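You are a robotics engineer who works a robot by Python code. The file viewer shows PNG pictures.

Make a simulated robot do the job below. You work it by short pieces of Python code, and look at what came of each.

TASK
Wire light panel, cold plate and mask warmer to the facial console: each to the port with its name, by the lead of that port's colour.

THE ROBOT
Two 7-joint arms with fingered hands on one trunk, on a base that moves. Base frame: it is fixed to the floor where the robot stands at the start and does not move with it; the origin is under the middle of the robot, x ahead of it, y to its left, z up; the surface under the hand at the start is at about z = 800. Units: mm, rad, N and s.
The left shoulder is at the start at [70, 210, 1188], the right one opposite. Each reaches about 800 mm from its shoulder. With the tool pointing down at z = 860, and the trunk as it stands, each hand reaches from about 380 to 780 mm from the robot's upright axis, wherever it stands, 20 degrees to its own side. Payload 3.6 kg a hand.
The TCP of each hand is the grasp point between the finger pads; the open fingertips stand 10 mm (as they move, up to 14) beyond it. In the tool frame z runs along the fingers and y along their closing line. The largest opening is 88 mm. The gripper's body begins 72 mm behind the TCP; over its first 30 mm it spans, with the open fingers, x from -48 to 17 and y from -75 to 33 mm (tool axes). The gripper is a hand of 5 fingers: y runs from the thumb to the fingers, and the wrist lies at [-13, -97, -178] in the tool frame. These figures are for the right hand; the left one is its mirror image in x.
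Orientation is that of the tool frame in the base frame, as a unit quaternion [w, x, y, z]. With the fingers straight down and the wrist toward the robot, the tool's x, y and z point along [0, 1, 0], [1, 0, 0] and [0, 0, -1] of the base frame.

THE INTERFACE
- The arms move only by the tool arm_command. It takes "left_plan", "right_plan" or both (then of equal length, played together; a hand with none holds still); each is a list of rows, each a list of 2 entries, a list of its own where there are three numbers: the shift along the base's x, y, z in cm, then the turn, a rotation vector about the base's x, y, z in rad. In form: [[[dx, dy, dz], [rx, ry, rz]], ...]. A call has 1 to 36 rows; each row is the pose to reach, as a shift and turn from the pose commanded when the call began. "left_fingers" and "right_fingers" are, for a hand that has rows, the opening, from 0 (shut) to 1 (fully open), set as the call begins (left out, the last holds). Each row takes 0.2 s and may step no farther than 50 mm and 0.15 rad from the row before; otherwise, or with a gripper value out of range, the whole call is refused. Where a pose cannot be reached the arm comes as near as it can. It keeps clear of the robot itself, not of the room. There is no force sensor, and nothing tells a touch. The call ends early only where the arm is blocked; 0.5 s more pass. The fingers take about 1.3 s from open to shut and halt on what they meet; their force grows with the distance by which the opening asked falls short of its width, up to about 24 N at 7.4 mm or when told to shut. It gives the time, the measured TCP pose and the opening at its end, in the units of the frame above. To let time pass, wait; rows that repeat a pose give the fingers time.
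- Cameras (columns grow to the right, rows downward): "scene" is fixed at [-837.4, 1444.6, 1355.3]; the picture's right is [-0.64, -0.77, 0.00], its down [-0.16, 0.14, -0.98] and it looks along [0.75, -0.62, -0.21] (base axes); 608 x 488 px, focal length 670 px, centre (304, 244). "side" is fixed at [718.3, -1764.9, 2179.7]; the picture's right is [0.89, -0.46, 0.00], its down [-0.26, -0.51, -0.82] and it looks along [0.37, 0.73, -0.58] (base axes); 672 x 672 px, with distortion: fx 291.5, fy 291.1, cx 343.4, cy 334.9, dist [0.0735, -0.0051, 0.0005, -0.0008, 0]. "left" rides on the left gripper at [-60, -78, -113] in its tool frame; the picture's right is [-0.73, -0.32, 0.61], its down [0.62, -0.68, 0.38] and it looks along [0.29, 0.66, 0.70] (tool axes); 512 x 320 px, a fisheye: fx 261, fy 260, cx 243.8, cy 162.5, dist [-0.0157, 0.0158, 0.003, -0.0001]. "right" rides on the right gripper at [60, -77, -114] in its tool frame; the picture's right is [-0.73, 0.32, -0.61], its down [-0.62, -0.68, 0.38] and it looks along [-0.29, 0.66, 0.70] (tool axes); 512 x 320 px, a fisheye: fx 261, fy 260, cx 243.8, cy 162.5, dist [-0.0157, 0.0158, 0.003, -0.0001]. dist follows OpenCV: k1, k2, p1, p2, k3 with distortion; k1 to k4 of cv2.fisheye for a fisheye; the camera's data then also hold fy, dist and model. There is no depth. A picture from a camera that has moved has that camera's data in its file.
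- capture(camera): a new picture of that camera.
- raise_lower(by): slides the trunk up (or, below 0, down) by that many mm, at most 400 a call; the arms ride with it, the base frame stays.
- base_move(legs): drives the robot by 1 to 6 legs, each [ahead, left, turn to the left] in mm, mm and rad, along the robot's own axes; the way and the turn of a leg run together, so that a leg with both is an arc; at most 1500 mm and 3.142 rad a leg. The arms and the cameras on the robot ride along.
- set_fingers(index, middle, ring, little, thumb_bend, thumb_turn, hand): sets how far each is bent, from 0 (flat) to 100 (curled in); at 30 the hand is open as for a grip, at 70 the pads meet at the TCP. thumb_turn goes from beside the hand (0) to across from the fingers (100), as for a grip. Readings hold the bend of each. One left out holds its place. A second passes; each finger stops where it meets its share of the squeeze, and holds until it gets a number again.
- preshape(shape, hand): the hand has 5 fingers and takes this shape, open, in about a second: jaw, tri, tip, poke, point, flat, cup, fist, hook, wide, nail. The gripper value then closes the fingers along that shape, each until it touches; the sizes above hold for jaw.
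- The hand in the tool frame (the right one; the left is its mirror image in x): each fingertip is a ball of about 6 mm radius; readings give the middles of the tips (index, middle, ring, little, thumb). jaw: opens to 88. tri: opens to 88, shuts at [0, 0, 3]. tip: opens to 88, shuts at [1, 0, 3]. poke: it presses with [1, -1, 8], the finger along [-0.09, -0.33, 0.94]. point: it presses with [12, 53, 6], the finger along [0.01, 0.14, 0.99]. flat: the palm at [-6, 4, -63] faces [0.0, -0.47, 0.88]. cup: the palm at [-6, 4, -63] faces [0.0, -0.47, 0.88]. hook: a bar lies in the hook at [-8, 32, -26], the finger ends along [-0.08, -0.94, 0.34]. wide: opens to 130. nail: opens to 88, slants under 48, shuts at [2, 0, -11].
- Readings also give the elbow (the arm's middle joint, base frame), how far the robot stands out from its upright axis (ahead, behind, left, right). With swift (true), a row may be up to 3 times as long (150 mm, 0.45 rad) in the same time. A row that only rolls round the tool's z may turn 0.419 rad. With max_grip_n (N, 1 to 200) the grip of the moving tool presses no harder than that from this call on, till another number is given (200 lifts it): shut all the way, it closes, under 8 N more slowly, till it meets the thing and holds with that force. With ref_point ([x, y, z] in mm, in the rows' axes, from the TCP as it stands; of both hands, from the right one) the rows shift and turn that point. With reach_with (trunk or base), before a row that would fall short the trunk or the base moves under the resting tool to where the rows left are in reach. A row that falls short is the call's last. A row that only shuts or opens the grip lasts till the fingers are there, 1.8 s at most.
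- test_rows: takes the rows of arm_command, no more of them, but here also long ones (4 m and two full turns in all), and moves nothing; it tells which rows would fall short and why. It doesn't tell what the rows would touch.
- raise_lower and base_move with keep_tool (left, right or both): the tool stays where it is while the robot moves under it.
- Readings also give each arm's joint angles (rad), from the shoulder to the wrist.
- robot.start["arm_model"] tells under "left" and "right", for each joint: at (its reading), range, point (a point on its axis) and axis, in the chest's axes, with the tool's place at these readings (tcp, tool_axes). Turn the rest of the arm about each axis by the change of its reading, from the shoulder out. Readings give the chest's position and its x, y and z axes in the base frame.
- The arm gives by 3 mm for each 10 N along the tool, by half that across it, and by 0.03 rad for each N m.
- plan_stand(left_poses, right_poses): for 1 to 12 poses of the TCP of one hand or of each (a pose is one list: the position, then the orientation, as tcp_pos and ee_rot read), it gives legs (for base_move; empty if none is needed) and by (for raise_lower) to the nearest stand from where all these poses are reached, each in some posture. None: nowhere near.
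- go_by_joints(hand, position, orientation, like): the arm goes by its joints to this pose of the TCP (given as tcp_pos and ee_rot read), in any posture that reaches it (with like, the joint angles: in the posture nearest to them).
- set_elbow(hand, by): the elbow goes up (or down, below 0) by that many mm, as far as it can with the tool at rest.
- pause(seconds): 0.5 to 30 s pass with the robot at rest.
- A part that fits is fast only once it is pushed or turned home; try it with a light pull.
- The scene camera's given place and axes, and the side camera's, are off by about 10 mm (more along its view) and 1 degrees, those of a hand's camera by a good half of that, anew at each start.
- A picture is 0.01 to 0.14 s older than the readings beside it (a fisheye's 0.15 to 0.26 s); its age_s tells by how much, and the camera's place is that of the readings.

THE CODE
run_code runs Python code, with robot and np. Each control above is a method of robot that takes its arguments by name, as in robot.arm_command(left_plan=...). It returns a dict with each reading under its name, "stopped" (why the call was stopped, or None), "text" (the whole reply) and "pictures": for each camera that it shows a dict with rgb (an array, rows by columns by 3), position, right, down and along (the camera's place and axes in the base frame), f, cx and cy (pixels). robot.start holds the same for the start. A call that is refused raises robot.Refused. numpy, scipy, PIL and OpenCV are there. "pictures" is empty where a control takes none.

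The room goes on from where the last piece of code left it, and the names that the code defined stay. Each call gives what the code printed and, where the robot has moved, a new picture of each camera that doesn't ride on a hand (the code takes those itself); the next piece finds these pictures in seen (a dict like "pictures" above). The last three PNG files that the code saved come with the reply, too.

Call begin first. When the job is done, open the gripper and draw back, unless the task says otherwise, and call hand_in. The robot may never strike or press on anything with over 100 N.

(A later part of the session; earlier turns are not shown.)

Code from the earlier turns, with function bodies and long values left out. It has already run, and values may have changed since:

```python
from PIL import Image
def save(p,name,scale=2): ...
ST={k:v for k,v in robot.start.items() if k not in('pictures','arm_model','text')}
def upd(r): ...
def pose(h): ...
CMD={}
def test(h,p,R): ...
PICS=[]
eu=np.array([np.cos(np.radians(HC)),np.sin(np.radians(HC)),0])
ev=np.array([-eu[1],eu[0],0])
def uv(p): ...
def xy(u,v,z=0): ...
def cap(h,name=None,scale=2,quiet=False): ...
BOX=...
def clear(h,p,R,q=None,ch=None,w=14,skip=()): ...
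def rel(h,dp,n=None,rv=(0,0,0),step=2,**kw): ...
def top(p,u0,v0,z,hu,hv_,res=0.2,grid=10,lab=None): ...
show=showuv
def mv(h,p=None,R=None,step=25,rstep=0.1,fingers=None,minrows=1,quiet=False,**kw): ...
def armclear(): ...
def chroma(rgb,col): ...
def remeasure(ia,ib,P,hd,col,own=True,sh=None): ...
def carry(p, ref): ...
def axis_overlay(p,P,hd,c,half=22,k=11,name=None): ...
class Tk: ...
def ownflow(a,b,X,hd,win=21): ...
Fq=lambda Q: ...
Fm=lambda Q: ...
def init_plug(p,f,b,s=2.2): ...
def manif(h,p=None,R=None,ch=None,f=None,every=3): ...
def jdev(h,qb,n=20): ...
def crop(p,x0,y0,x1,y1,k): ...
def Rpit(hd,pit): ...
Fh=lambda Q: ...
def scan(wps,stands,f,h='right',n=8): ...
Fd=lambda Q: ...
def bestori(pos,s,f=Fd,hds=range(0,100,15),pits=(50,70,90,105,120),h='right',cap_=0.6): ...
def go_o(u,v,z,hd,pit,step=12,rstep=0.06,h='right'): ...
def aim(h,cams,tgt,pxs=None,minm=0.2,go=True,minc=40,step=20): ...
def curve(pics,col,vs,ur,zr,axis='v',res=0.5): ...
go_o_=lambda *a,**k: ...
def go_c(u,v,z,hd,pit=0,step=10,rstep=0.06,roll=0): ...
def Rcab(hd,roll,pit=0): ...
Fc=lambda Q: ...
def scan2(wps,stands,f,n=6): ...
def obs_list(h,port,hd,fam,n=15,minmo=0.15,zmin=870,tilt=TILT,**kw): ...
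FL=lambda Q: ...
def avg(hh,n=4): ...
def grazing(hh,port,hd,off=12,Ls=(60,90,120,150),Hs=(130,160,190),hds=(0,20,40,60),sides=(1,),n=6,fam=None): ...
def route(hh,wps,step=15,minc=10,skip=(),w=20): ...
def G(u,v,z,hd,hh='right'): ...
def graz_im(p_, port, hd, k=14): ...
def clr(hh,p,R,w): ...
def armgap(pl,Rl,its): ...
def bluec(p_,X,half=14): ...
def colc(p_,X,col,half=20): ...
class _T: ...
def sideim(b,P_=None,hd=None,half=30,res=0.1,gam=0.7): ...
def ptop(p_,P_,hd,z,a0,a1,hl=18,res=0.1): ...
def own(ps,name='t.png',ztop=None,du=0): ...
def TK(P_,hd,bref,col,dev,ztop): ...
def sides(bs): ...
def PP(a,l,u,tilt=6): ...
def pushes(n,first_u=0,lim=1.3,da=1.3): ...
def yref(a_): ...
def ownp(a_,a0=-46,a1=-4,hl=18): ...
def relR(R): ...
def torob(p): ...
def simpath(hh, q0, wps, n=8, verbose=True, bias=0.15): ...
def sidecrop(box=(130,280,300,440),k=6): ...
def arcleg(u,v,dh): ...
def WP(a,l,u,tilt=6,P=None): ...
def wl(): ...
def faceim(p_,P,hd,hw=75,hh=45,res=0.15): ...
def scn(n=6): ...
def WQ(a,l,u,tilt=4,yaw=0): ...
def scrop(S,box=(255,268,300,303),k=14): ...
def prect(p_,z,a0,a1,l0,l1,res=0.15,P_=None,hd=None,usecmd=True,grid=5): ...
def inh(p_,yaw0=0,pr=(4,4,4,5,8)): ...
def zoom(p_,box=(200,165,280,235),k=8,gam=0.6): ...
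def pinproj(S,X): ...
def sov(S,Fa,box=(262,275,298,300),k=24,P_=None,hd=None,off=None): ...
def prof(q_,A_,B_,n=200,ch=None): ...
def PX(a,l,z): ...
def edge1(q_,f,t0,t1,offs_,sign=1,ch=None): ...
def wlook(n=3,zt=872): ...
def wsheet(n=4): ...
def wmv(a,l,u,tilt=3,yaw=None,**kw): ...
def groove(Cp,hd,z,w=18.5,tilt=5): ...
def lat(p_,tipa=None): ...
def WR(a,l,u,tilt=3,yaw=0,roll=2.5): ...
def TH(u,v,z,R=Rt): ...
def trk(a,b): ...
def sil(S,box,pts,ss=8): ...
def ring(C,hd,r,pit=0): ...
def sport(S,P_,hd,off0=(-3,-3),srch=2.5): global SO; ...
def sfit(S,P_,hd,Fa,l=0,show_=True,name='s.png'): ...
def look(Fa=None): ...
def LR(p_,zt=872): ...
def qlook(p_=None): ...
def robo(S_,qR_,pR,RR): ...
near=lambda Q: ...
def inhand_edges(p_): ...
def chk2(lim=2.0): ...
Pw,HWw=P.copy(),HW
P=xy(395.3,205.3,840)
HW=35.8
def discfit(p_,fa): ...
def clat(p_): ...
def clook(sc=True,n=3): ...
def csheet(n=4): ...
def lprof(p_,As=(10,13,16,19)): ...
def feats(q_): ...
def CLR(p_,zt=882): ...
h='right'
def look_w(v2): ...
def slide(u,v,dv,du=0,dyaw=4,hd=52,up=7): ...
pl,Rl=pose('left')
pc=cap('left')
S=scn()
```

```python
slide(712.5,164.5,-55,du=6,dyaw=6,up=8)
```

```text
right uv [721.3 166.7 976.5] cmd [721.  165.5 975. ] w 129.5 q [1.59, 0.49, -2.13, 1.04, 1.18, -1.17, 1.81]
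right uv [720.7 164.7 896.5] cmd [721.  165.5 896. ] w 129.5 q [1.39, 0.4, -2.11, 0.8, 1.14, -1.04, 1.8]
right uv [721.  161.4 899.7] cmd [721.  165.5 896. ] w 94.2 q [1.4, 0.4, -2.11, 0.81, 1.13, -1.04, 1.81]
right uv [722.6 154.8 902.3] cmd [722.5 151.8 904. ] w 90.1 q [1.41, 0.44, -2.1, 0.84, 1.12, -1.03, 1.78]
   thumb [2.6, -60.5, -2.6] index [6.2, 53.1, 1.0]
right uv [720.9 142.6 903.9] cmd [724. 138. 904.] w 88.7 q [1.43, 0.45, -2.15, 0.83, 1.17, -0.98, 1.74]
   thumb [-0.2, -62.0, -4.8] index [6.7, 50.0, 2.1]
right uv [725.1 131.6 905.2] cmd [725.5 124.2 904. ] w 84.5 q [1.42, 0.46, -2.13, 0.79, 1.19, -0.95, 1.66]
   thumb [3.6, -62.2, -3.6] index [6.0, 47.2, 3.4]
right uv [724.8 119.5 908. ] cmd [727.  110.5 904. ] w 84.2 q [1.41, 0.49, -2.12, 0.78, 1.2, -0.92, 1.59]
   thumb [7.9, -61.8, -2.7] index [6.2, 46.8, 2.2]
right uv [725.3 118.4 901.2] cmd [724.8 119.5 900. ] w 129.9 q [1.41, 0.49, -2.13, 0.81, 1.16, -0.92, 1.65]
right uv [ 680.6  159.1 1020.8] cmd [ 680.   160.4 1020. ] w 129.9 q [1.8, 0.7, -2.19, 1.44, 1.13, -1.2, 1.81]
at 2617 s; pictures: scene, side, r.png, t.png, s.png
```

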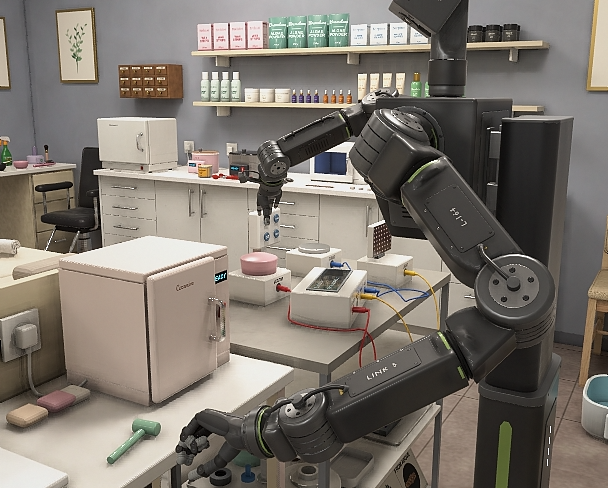

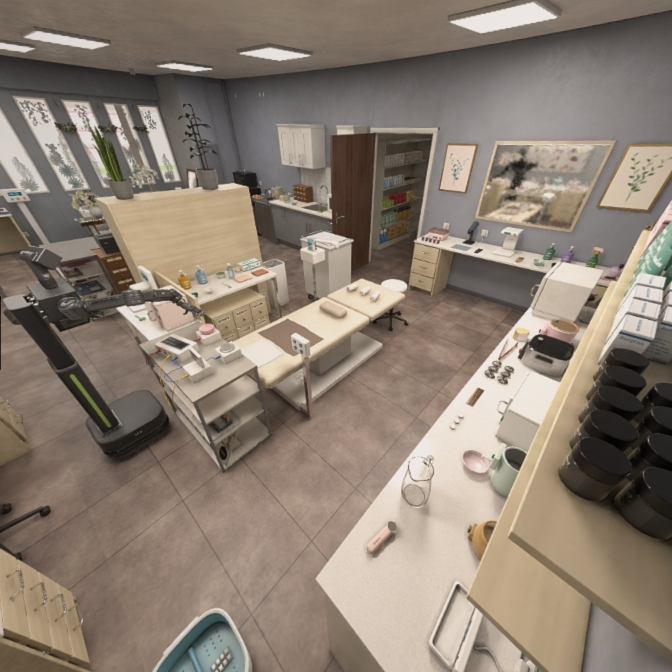

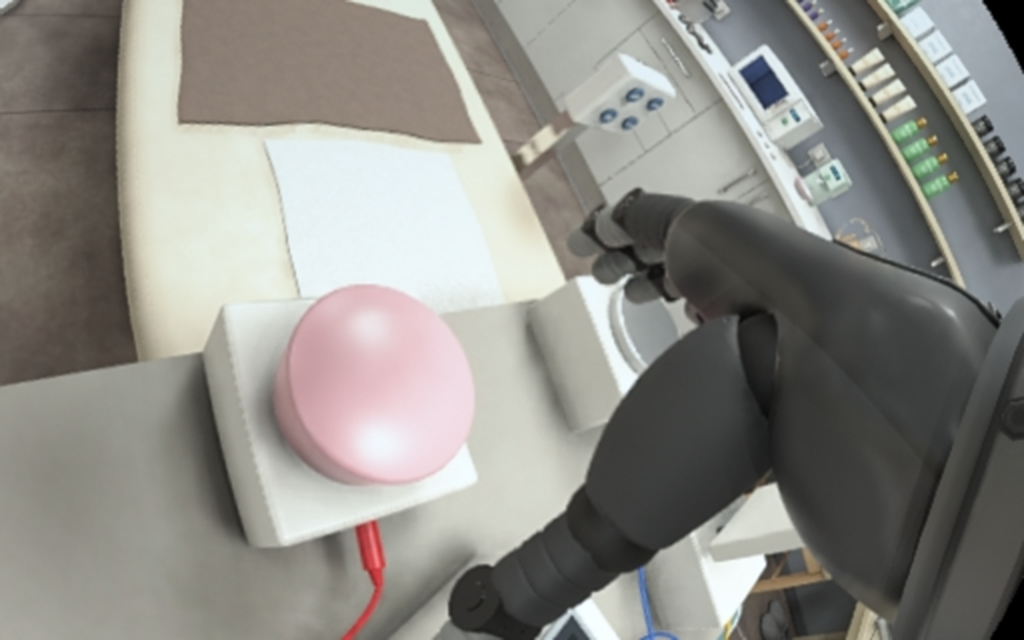

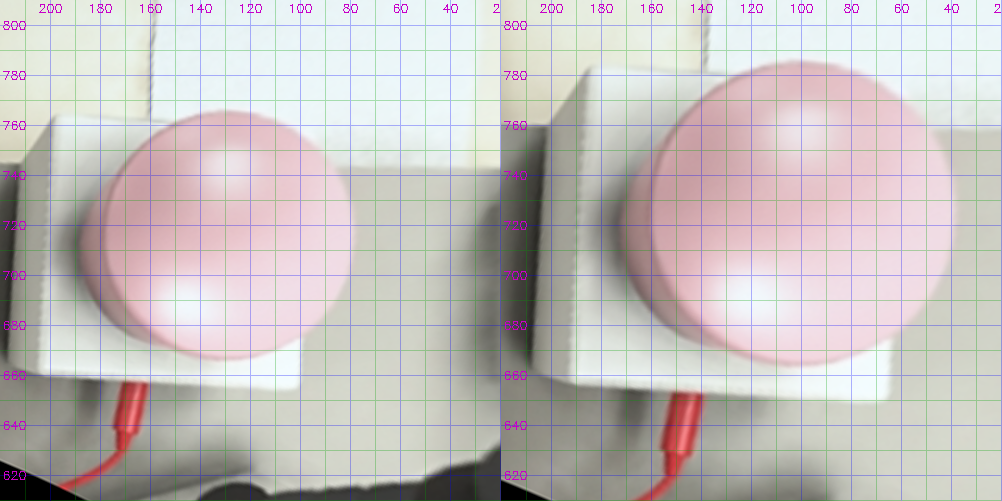

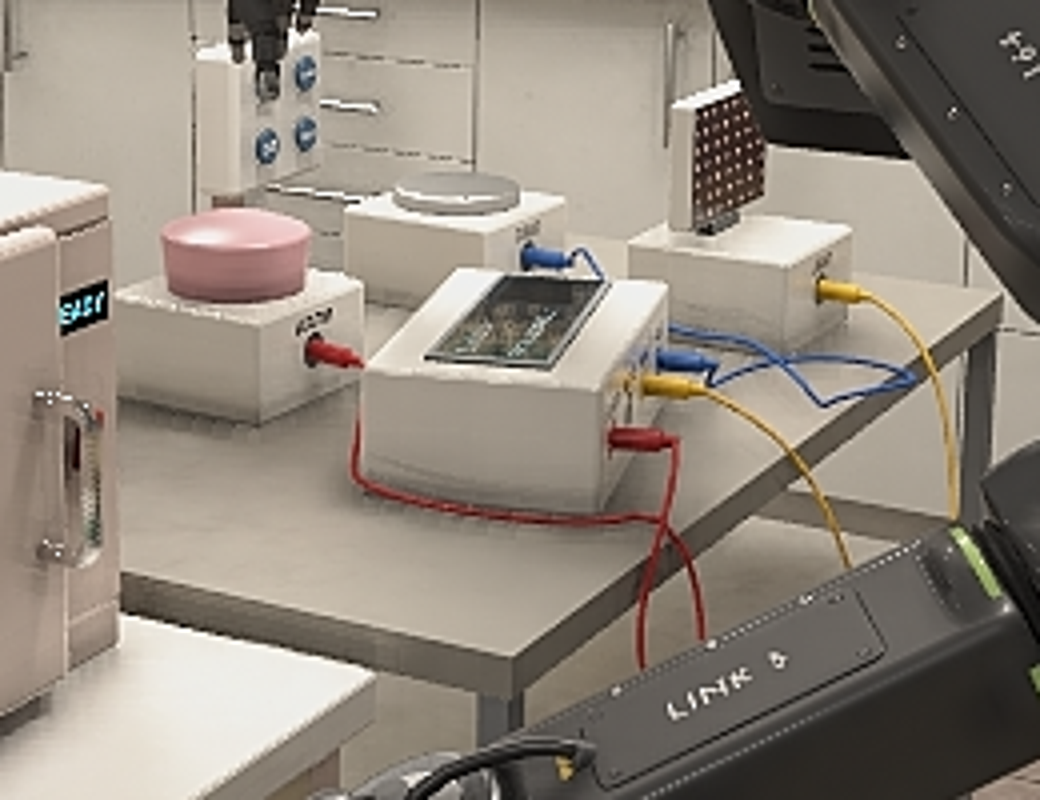

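```python
BOX['warm'][:2]=[716,128];BOX['pot'][:2]=[716,128]
S0=robot.start['pictures']['scene']
a=scrop(S0,(215,210,425,330),5);b=scrop(S,(215,210,425,330),5) if False else scrop(scn(),(215,210,425,330),5)
Image.fromarray(np.vstack([a,b])).save('s.png')
p=PICS[-1];p=avg('right')
Image.fromarray(top(p,635,140,840,45,55,res=0.12)).save('t.png')
```

```text
at 2617 s; pictures: s.png, t.png
```

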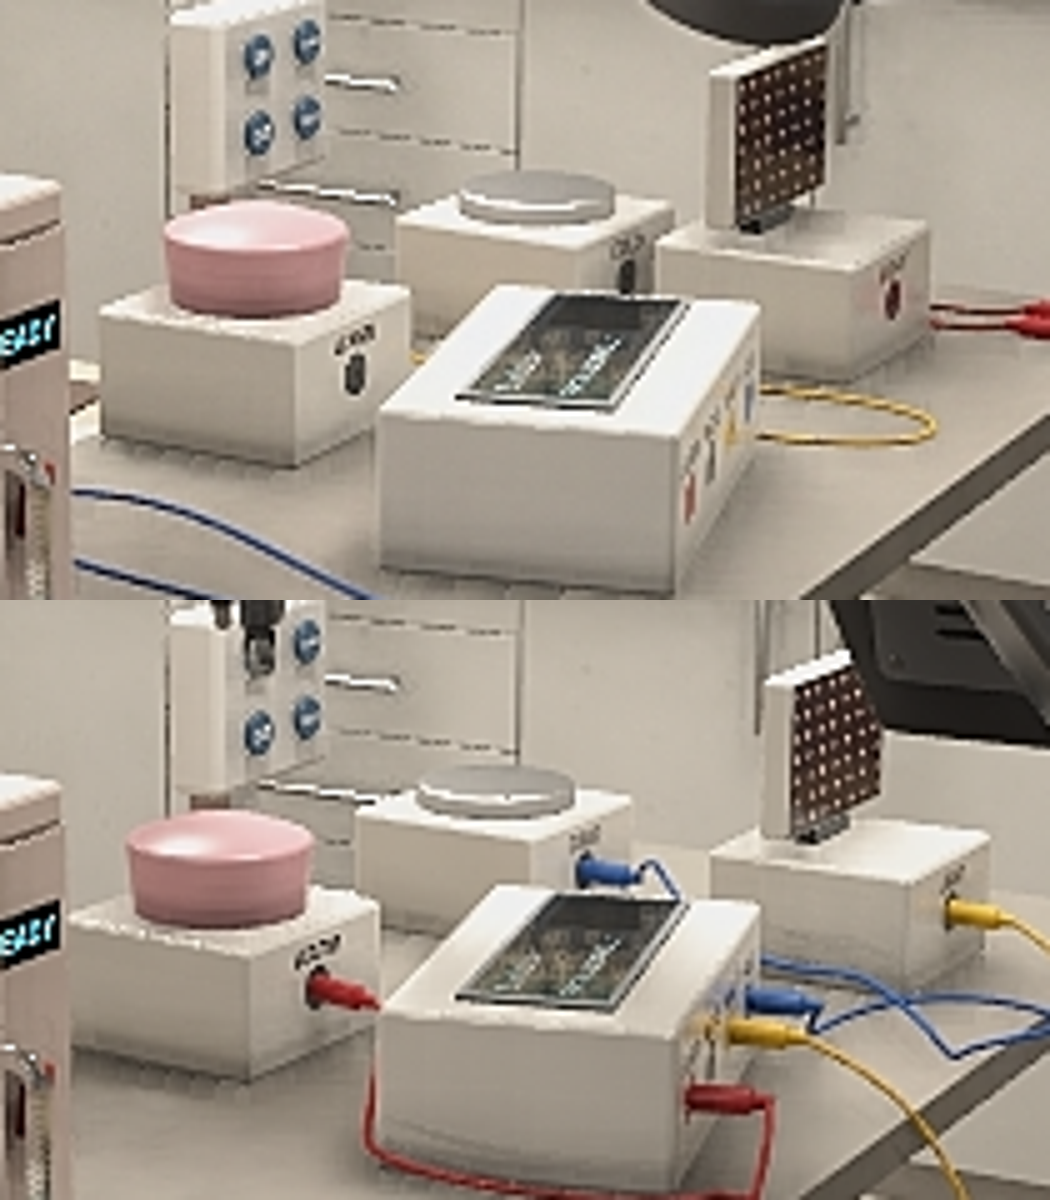

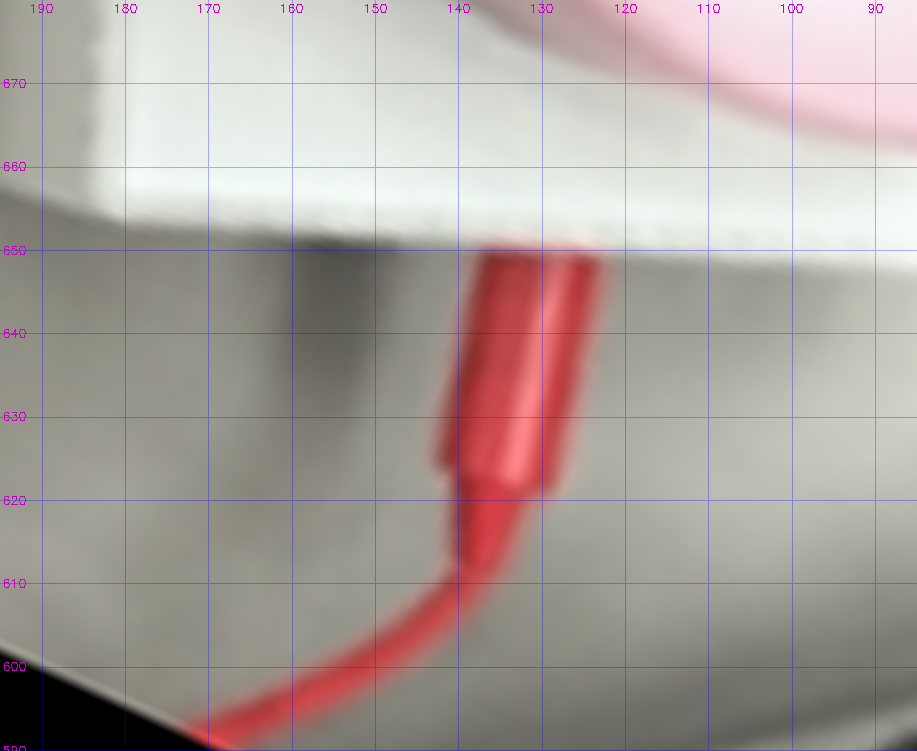

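```python
slide(716,128,-45,du=3,dyaw=2,up=8)
p=avg('right')
Image.fromarray(top(p,635,115,840,45,55,res=0.12)).save('t2.png')
```

```text
right uv [722.8 130.7 975. ] cmd [724.5 129.  975. ] w 129.9 q [1.61, 0.55, -2.14, 1.01, 1.2, -1.12, 1.73]
right uv [724.1 128.7 897.4] cmd [724.5 129.  896. ] w 129.9 q [1.42, 0.44, -2.15, 0.78, 1.2, -0.99, 1.73]
right uv [724.7 127.6 900.1] cmd [724.5 129.  896. ] w 96.6 q [1.42, 0.44, -2.15, 0.78, 1.2, -0.99, 1.73]
right uv [726.5 118.4 903.2] cmd [725.5 114.  904. ] w 92.9 q [1.43, 0.47, -2.14, 0.78, 1.2, -0.98, 1.7]
   thumb [6.1, -58.8, -2.4] index [5.8, 51.3, -0.1]
right uv [725.9 105.8 903.9] cmd [726.5  99.  904. ] w 89.7 q [1.42, 0.48, -2.13, 0.74, 1.22, -0.96, 1.64]
   thumb [-1.3, -61.5, -2.6] index [5.6, 49.6, 3.0]
right uv [726.   91.7 905.8] cmd [727.5  84.  904. ] w 89.7 q [1.41, 0.5, -2.1, 0.71, 1.24, -0.93, 1.57]
   thumb [1.7, -60.5, -2.6] index [6.1, 48.7, 2.2]
right uv [724.6  91.9 901.4] cmd [726.   91.7 900. ] w 129.5 q [1.41, 0.5, -2.12, 0.74, 1.2, -0.93, 1.62]
right uv [ 678.8  130.9 1018.8] cmd [ 680.   131.1 1020. ] w 129.5 q [1.75, 0.76, -2.14, 1.41, 1.09, -1.18, 1.75]
at 2637 s; pictures: scene, side, t.png, s.png, t2.png
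```

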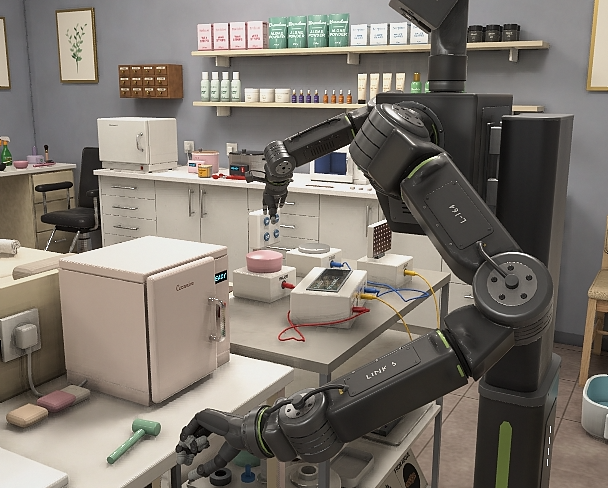

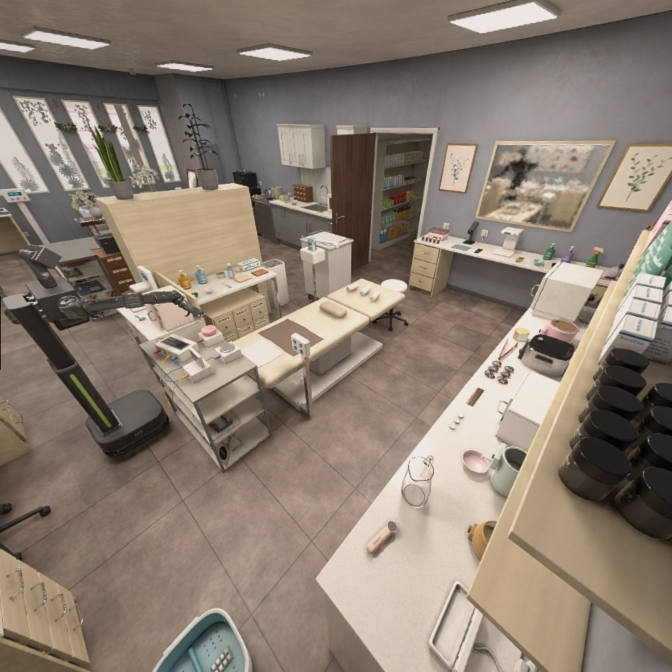

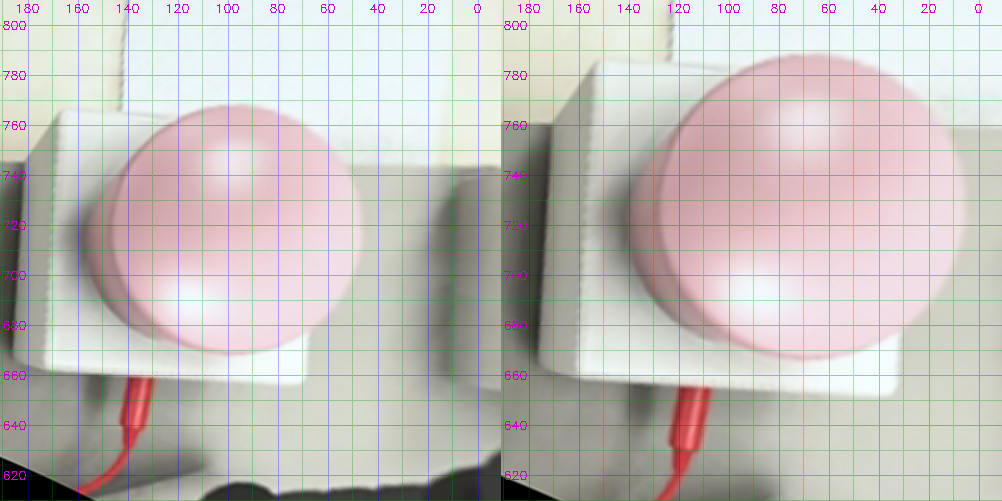

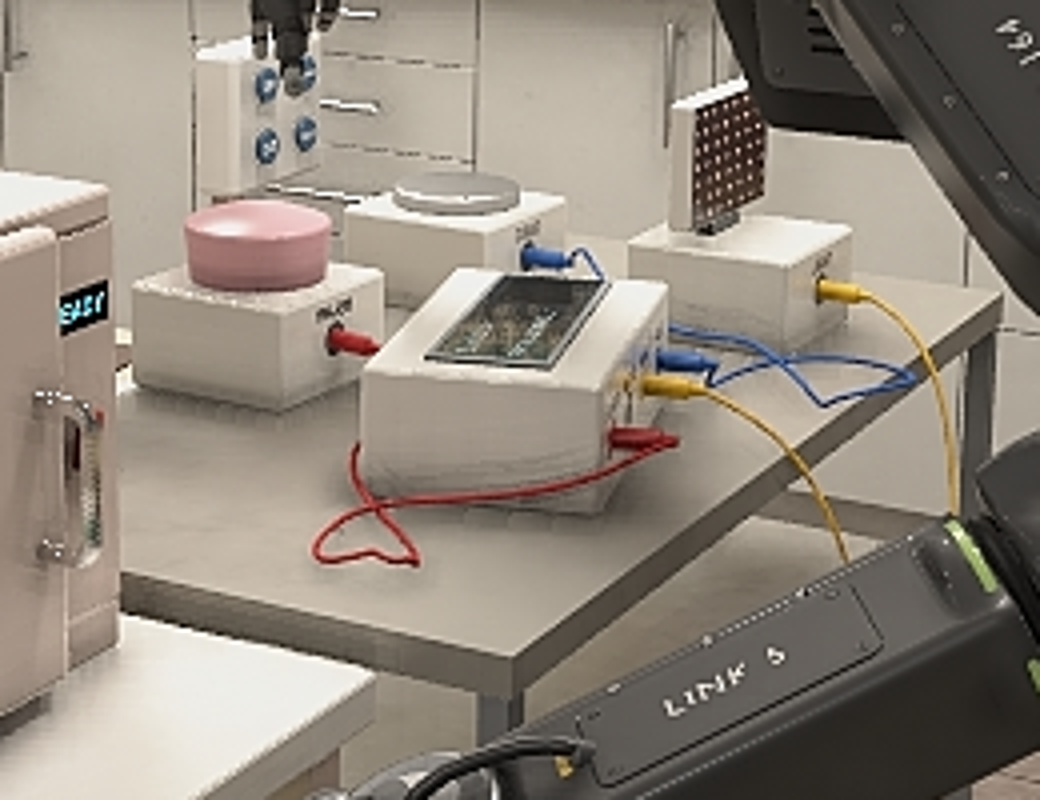

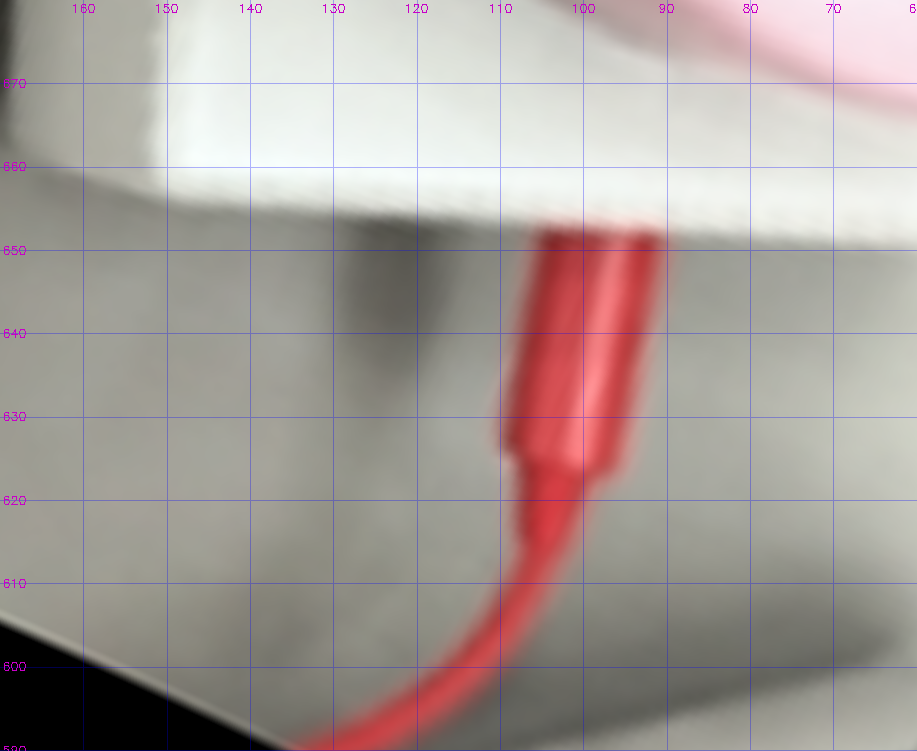

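```python
BOX['warm'][:2]=[718,96];BOX['pot'][:2]=[718,96]
S2=scn(10)
box=(280,262,390,345)
Image.fromarray(np.vstack([np.hstack([scrop(S0,box,6),scrop(S,box,6)]),np.hstack([scrop(S2,box,6),np.clip(128+2*(scrop(S2,box,6).astype(int)-scrop(S,box,6)),0,255).astype(np.uint8)])])).save('s.png')
print(uv(P),HW,uv(Pw),HWw)
```

```text
[395.3 205.3 840. ] 35.8 [652. 274. 840.] 19.6
at 2637 s; pictures: s.png
```

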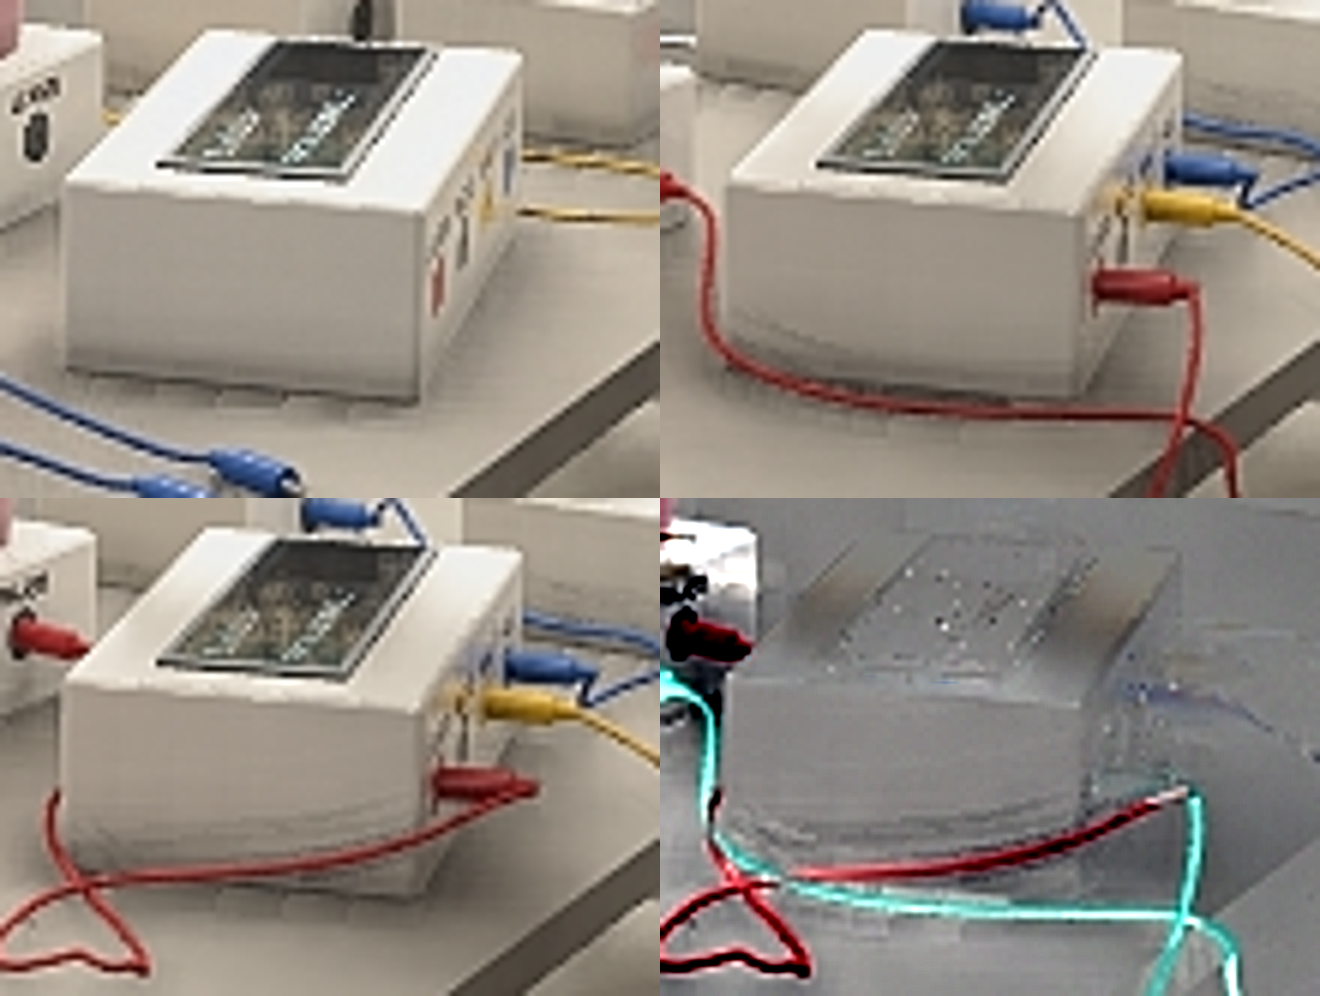

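```python
go_c(640,60,965,62,step=10)
p=avg(h,6);print(uv(p['position']));save(p,'r.png')
Pw2=xy(653.5,99,840)
Image.fromarray(top(p,635,105,840,45,55,res=0.12)).save('t2.png')
Image.fromarray(graz_im(p,Pw2,18.5)).save('g.png')
```

```text
right uv [638.7  58.8 965.9] cmd [640.  60. 965.] w 129.5 q [1.67, 0.96, -2.17, 1.48, 0.94, -1.04, 1.72]
[ 631.9  157.4 1071.5]
at 2639 s; pictures: scene, side, r.png, t2.png, g.png
```

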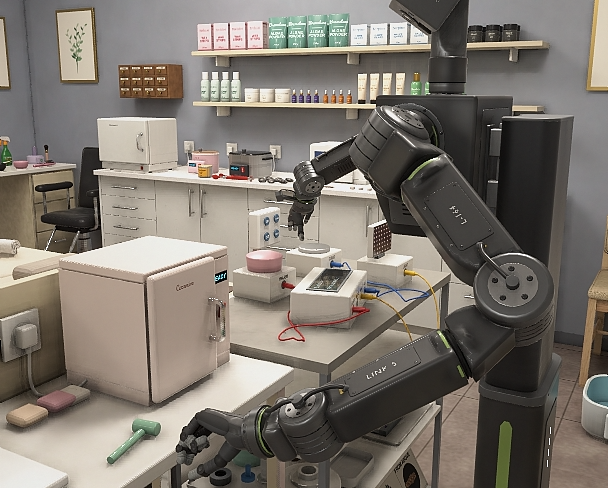

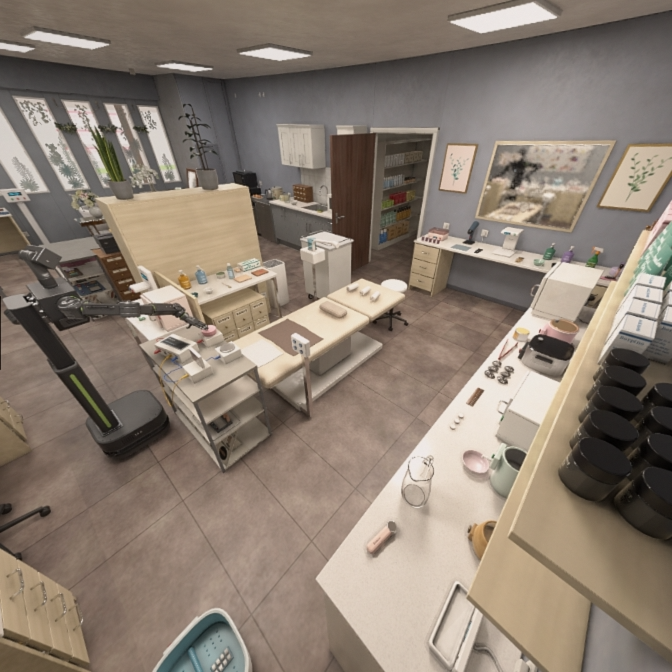

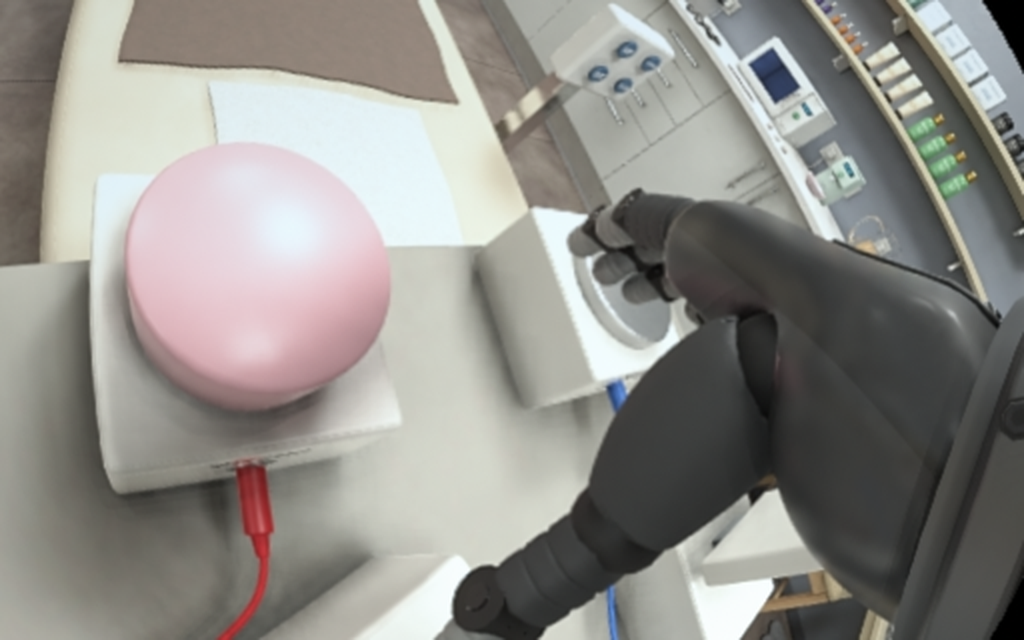

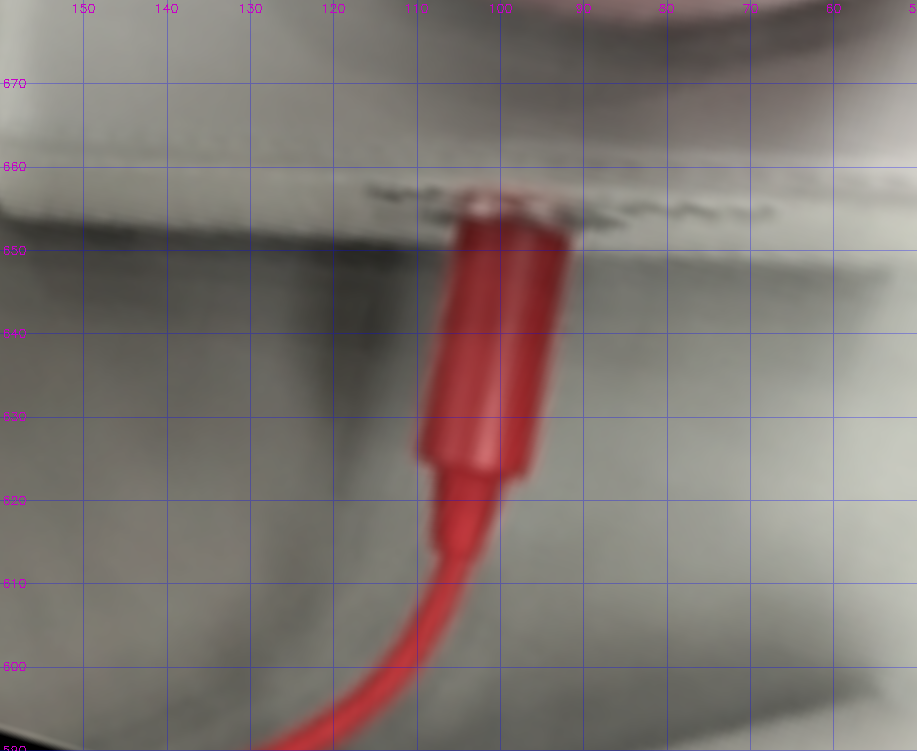

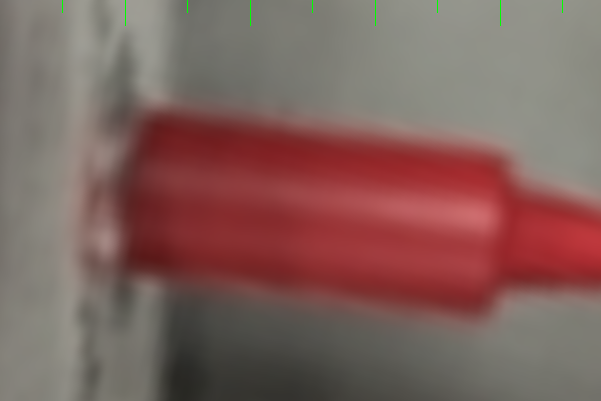

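```python
go_c(700,85,985,56,step=10)
def slide_l(u,v,dv,du=0,dyaw=0,hd=56):
    go_c(u+5,v,975,hd,step=8)
    go_c(u+5,v,897,hd,step=6)
    rel(h,[0,0,0],n=6,right_fingers=0.6,max_grip_n=20);show(h)
    n=int(np.ceil(abs(dv)/12))
    for i in range(1,n+1):
        rel(h,eu*du/n+ev*dv/n+np.array([0,0,2 if i==1 else 0]),rv=(0,0,np.radians(dyaw/n)),step=3)
        t=ST['right_fingertips'];show(h);print('   thumb',t[4],'index',t[0])
    d=pose(h)[0]-CMD[h][0];d[2]=0
    rel(h,d,step=3)
    rel(h,[0,0,0],n=5,right_fingers=1.0);show(h)
    rel(h,[0,0,70],step=6)
slide_l(718,96,23,du=2,dyaw=-3)
go_c(640,75,967,62,step=10)
p=avg(h,6);save(p,'r.png')
Image.fromarray(top(p,635,120,840,45,55,res=0.12)).save('t2.png')
Image.fromarray(np.hstack([top(p,710,110,920,100,100,res=0.4),top(p,710,110,874,100,100,res=0.4)])).save('t.png')
```

```text
right uv [699.3  85.9 986.1] cmd [700.  85. 985.] w 129.5 q [1.61, 0.73, -2.07, 1.16, 1.1, -1.11, 1.65]
right uv [722.7  94.7 975.2] cmd [723.  96. 975.] w 129.5 q [1.55, 0.63, -2.04, 0.98, 1.13, -1.08, 1.59]
right uv [721.9  96.6 897.8] cmd [723.  96. 897.] w 129.5 q [1.39, 0.52, -2.06, 0.78, 1.13, -0.94, 1.61]
right uv [722.4  94.4 900.3] cmd [723.  96. 897.] w 96.7 q [1.39, 0.53, -2.06, 0.79, 1.13, -0.93, 1.61]
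right uv [723.5 101.9 901.6] cmd [724.  107.5 899. ] w 96.1 q [1.38, 0.5, -2.05, 0.77, 1.13, -0.96, 1.63]
   thumb [-1.2, -55.8, -1.8] index [5.9, 55.7, -0.5]
right uv [724.3 112.1 902.1] cmd [725. 119. 899.] w 96.3 q [1.38, 0.48, -2.04, 0.76, 1.13, -0.99, 1.66]
   thumb [0.5, -55.3, -0.4] index [3.5, 55.8, -2.1]
right uv [725.5 112.5 899.6] cmd [724.3 112.1 899. ] w 129.4 q [1.38, 0.48, -2.04, 0.75, 1.13, -0.99, 1.66]
right uv [641.3  73.8 968.2] cmd [640.  75. 967.] w 129.4 q [1.62, 0.94, -2.11, 1.48, 0.91, -1.06, 1.74]
at 2659 s; pictures: scene, side, r.png, t2.png, t.png
```

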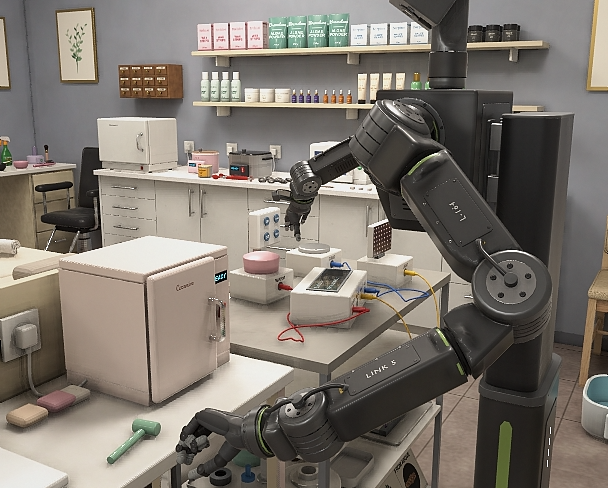

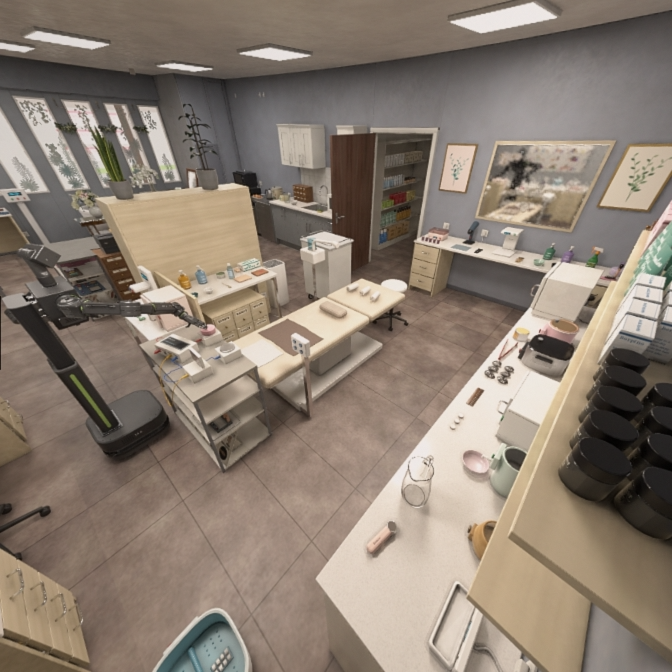

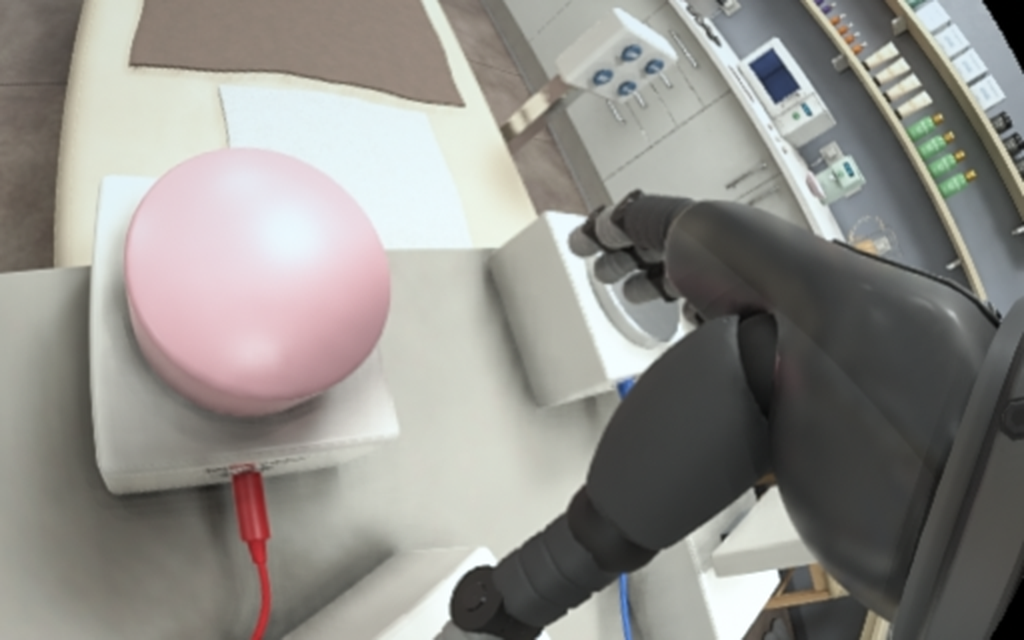

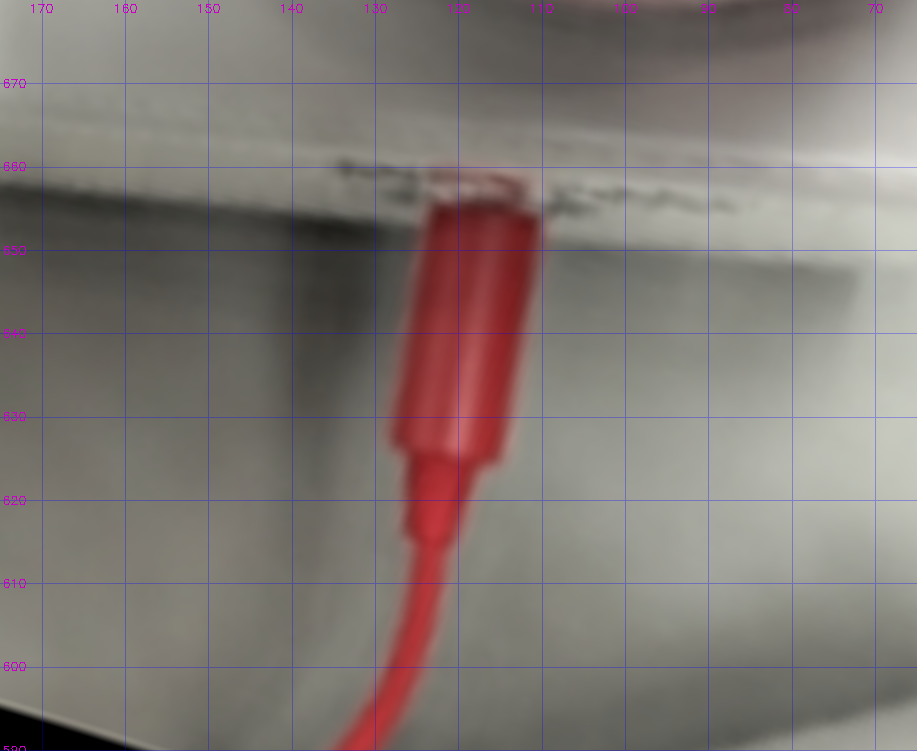

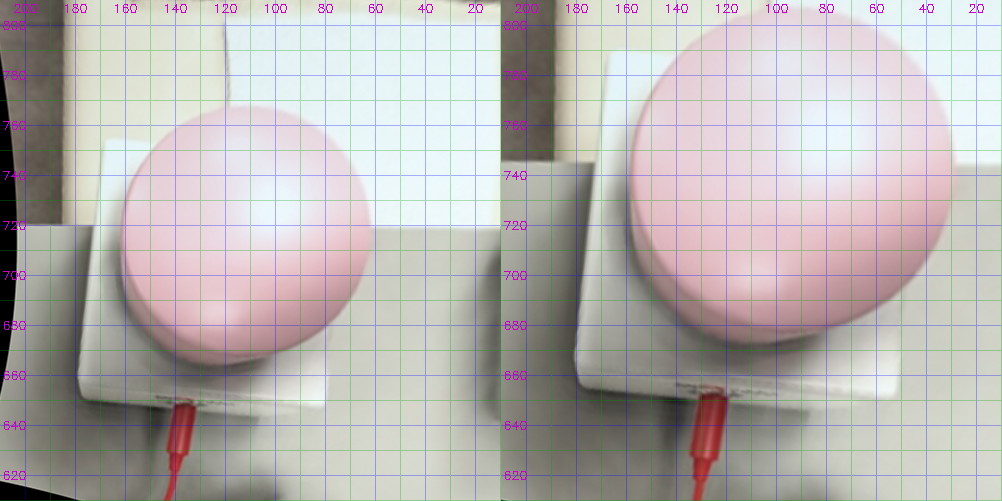

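```python
BOX['warm'][:2]=[718,111];BOX['pot'][:2]=[718,111];BOX['warm'][5]=-5.5
for q in PICS[-420:]:
    if q.get('hand')=='right':
        c=uv(q['position'])
        if 600<c[0]<680 and c[1]>260 and q['st']['right_width']>18 and q['id']%2==0: print(q['id'],c.round(),q['st']['right_width'],q['st'].get('time'))
```

```text
1042 [668. 378. 945.] 23.5 None
1044 [668. 378. 945.] 23.5 None
1048 [670. 373. 921.] 23.5 None
1050 [671. 379. 943.] 23.5 None
1052 [674. 383. 918.] 23.5 None
1054 [674. 383. 918.] 23.5 None
1074 [669. 381. 918.] 21.5 None
1076 [669. 381. 918.] 21.5 None
1078 [650. 392. 918.] 24.7 None
1144 [649. 359. 972.] 20.7 None
1146 [649. 359. 972.] 20.7 None
1148 [649. 359. 972.] 20.7 None
1150 [634. 404. 942.] 22.8 None
1152 [627. 399. 918.] 22.8 None
1294 [ 678.  337. 1127.] 130.0 None
1296 [ 678.  337. 1127.] 130.0 None
1298 [ 678.  292. 1126.] 129.5 None
1300 [ 678.  292. 1126.] 129.5 None
at 2659 s; pictures: none, as the robot has not moved
```

```python
go_c(655,10,985,62,step=12)
upd(robot.preshape(shape='tri',hand='right'));CMD.clear()
rel(h,[0,0,0],n=4,right_fingers=0.1,max_grip_n=10)
for z in (930,905,890):print(z,clear(h,xy(663,15,z),Rcab(62,0)))
route(h,[(xy(663,15,960),Rcab(62,0)),(xy(663,15,905),Rcab(62,0))],step=8,minc=15)
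p=avg(h,6);print(uv(p['position']));save(p,'r.png')
Pw2=xy(655.5,117,840)
Image.fromarray(np.vstack([graz_im(p,Pw2,16),graz_im(PICS[1148],Pw,HWw),graz_im(PICS[1078],Pw,HWw)])).save('g.png')
```

```text
right uv [653.    9.2 984. ] cmd [655.  10. 985.] w 129.4 q [1.62, 0.99, -2.07, 1.31, 1.0, -0.97, 1.52]
930 [(32.0, 'pot', 12), (52.0, 'warm', 12), (65.0, 'console', 12)]
905 [(25.0, 'pot', 16), (32.0, 'warm', 12), (54.0, 'console', 12)]
890 [(20.0, 'pot', 16), (23.0, 'warm', 12), (49.0, 'console', 16)]
route (24.0, 'pot', 16, array([663.,  15., 905.])) other 679 every row is in reach
right uv [664.5  15.3 907.7] cmd [663.  15. 905.] w 6.6 q [1.41, 0.84, -2.07, 1.08, 0.96, -0.82, 1.61]
[ 659.8  115.4 1012.8]
at 2668 s; pictures: scene, side, r.png, g.png
```

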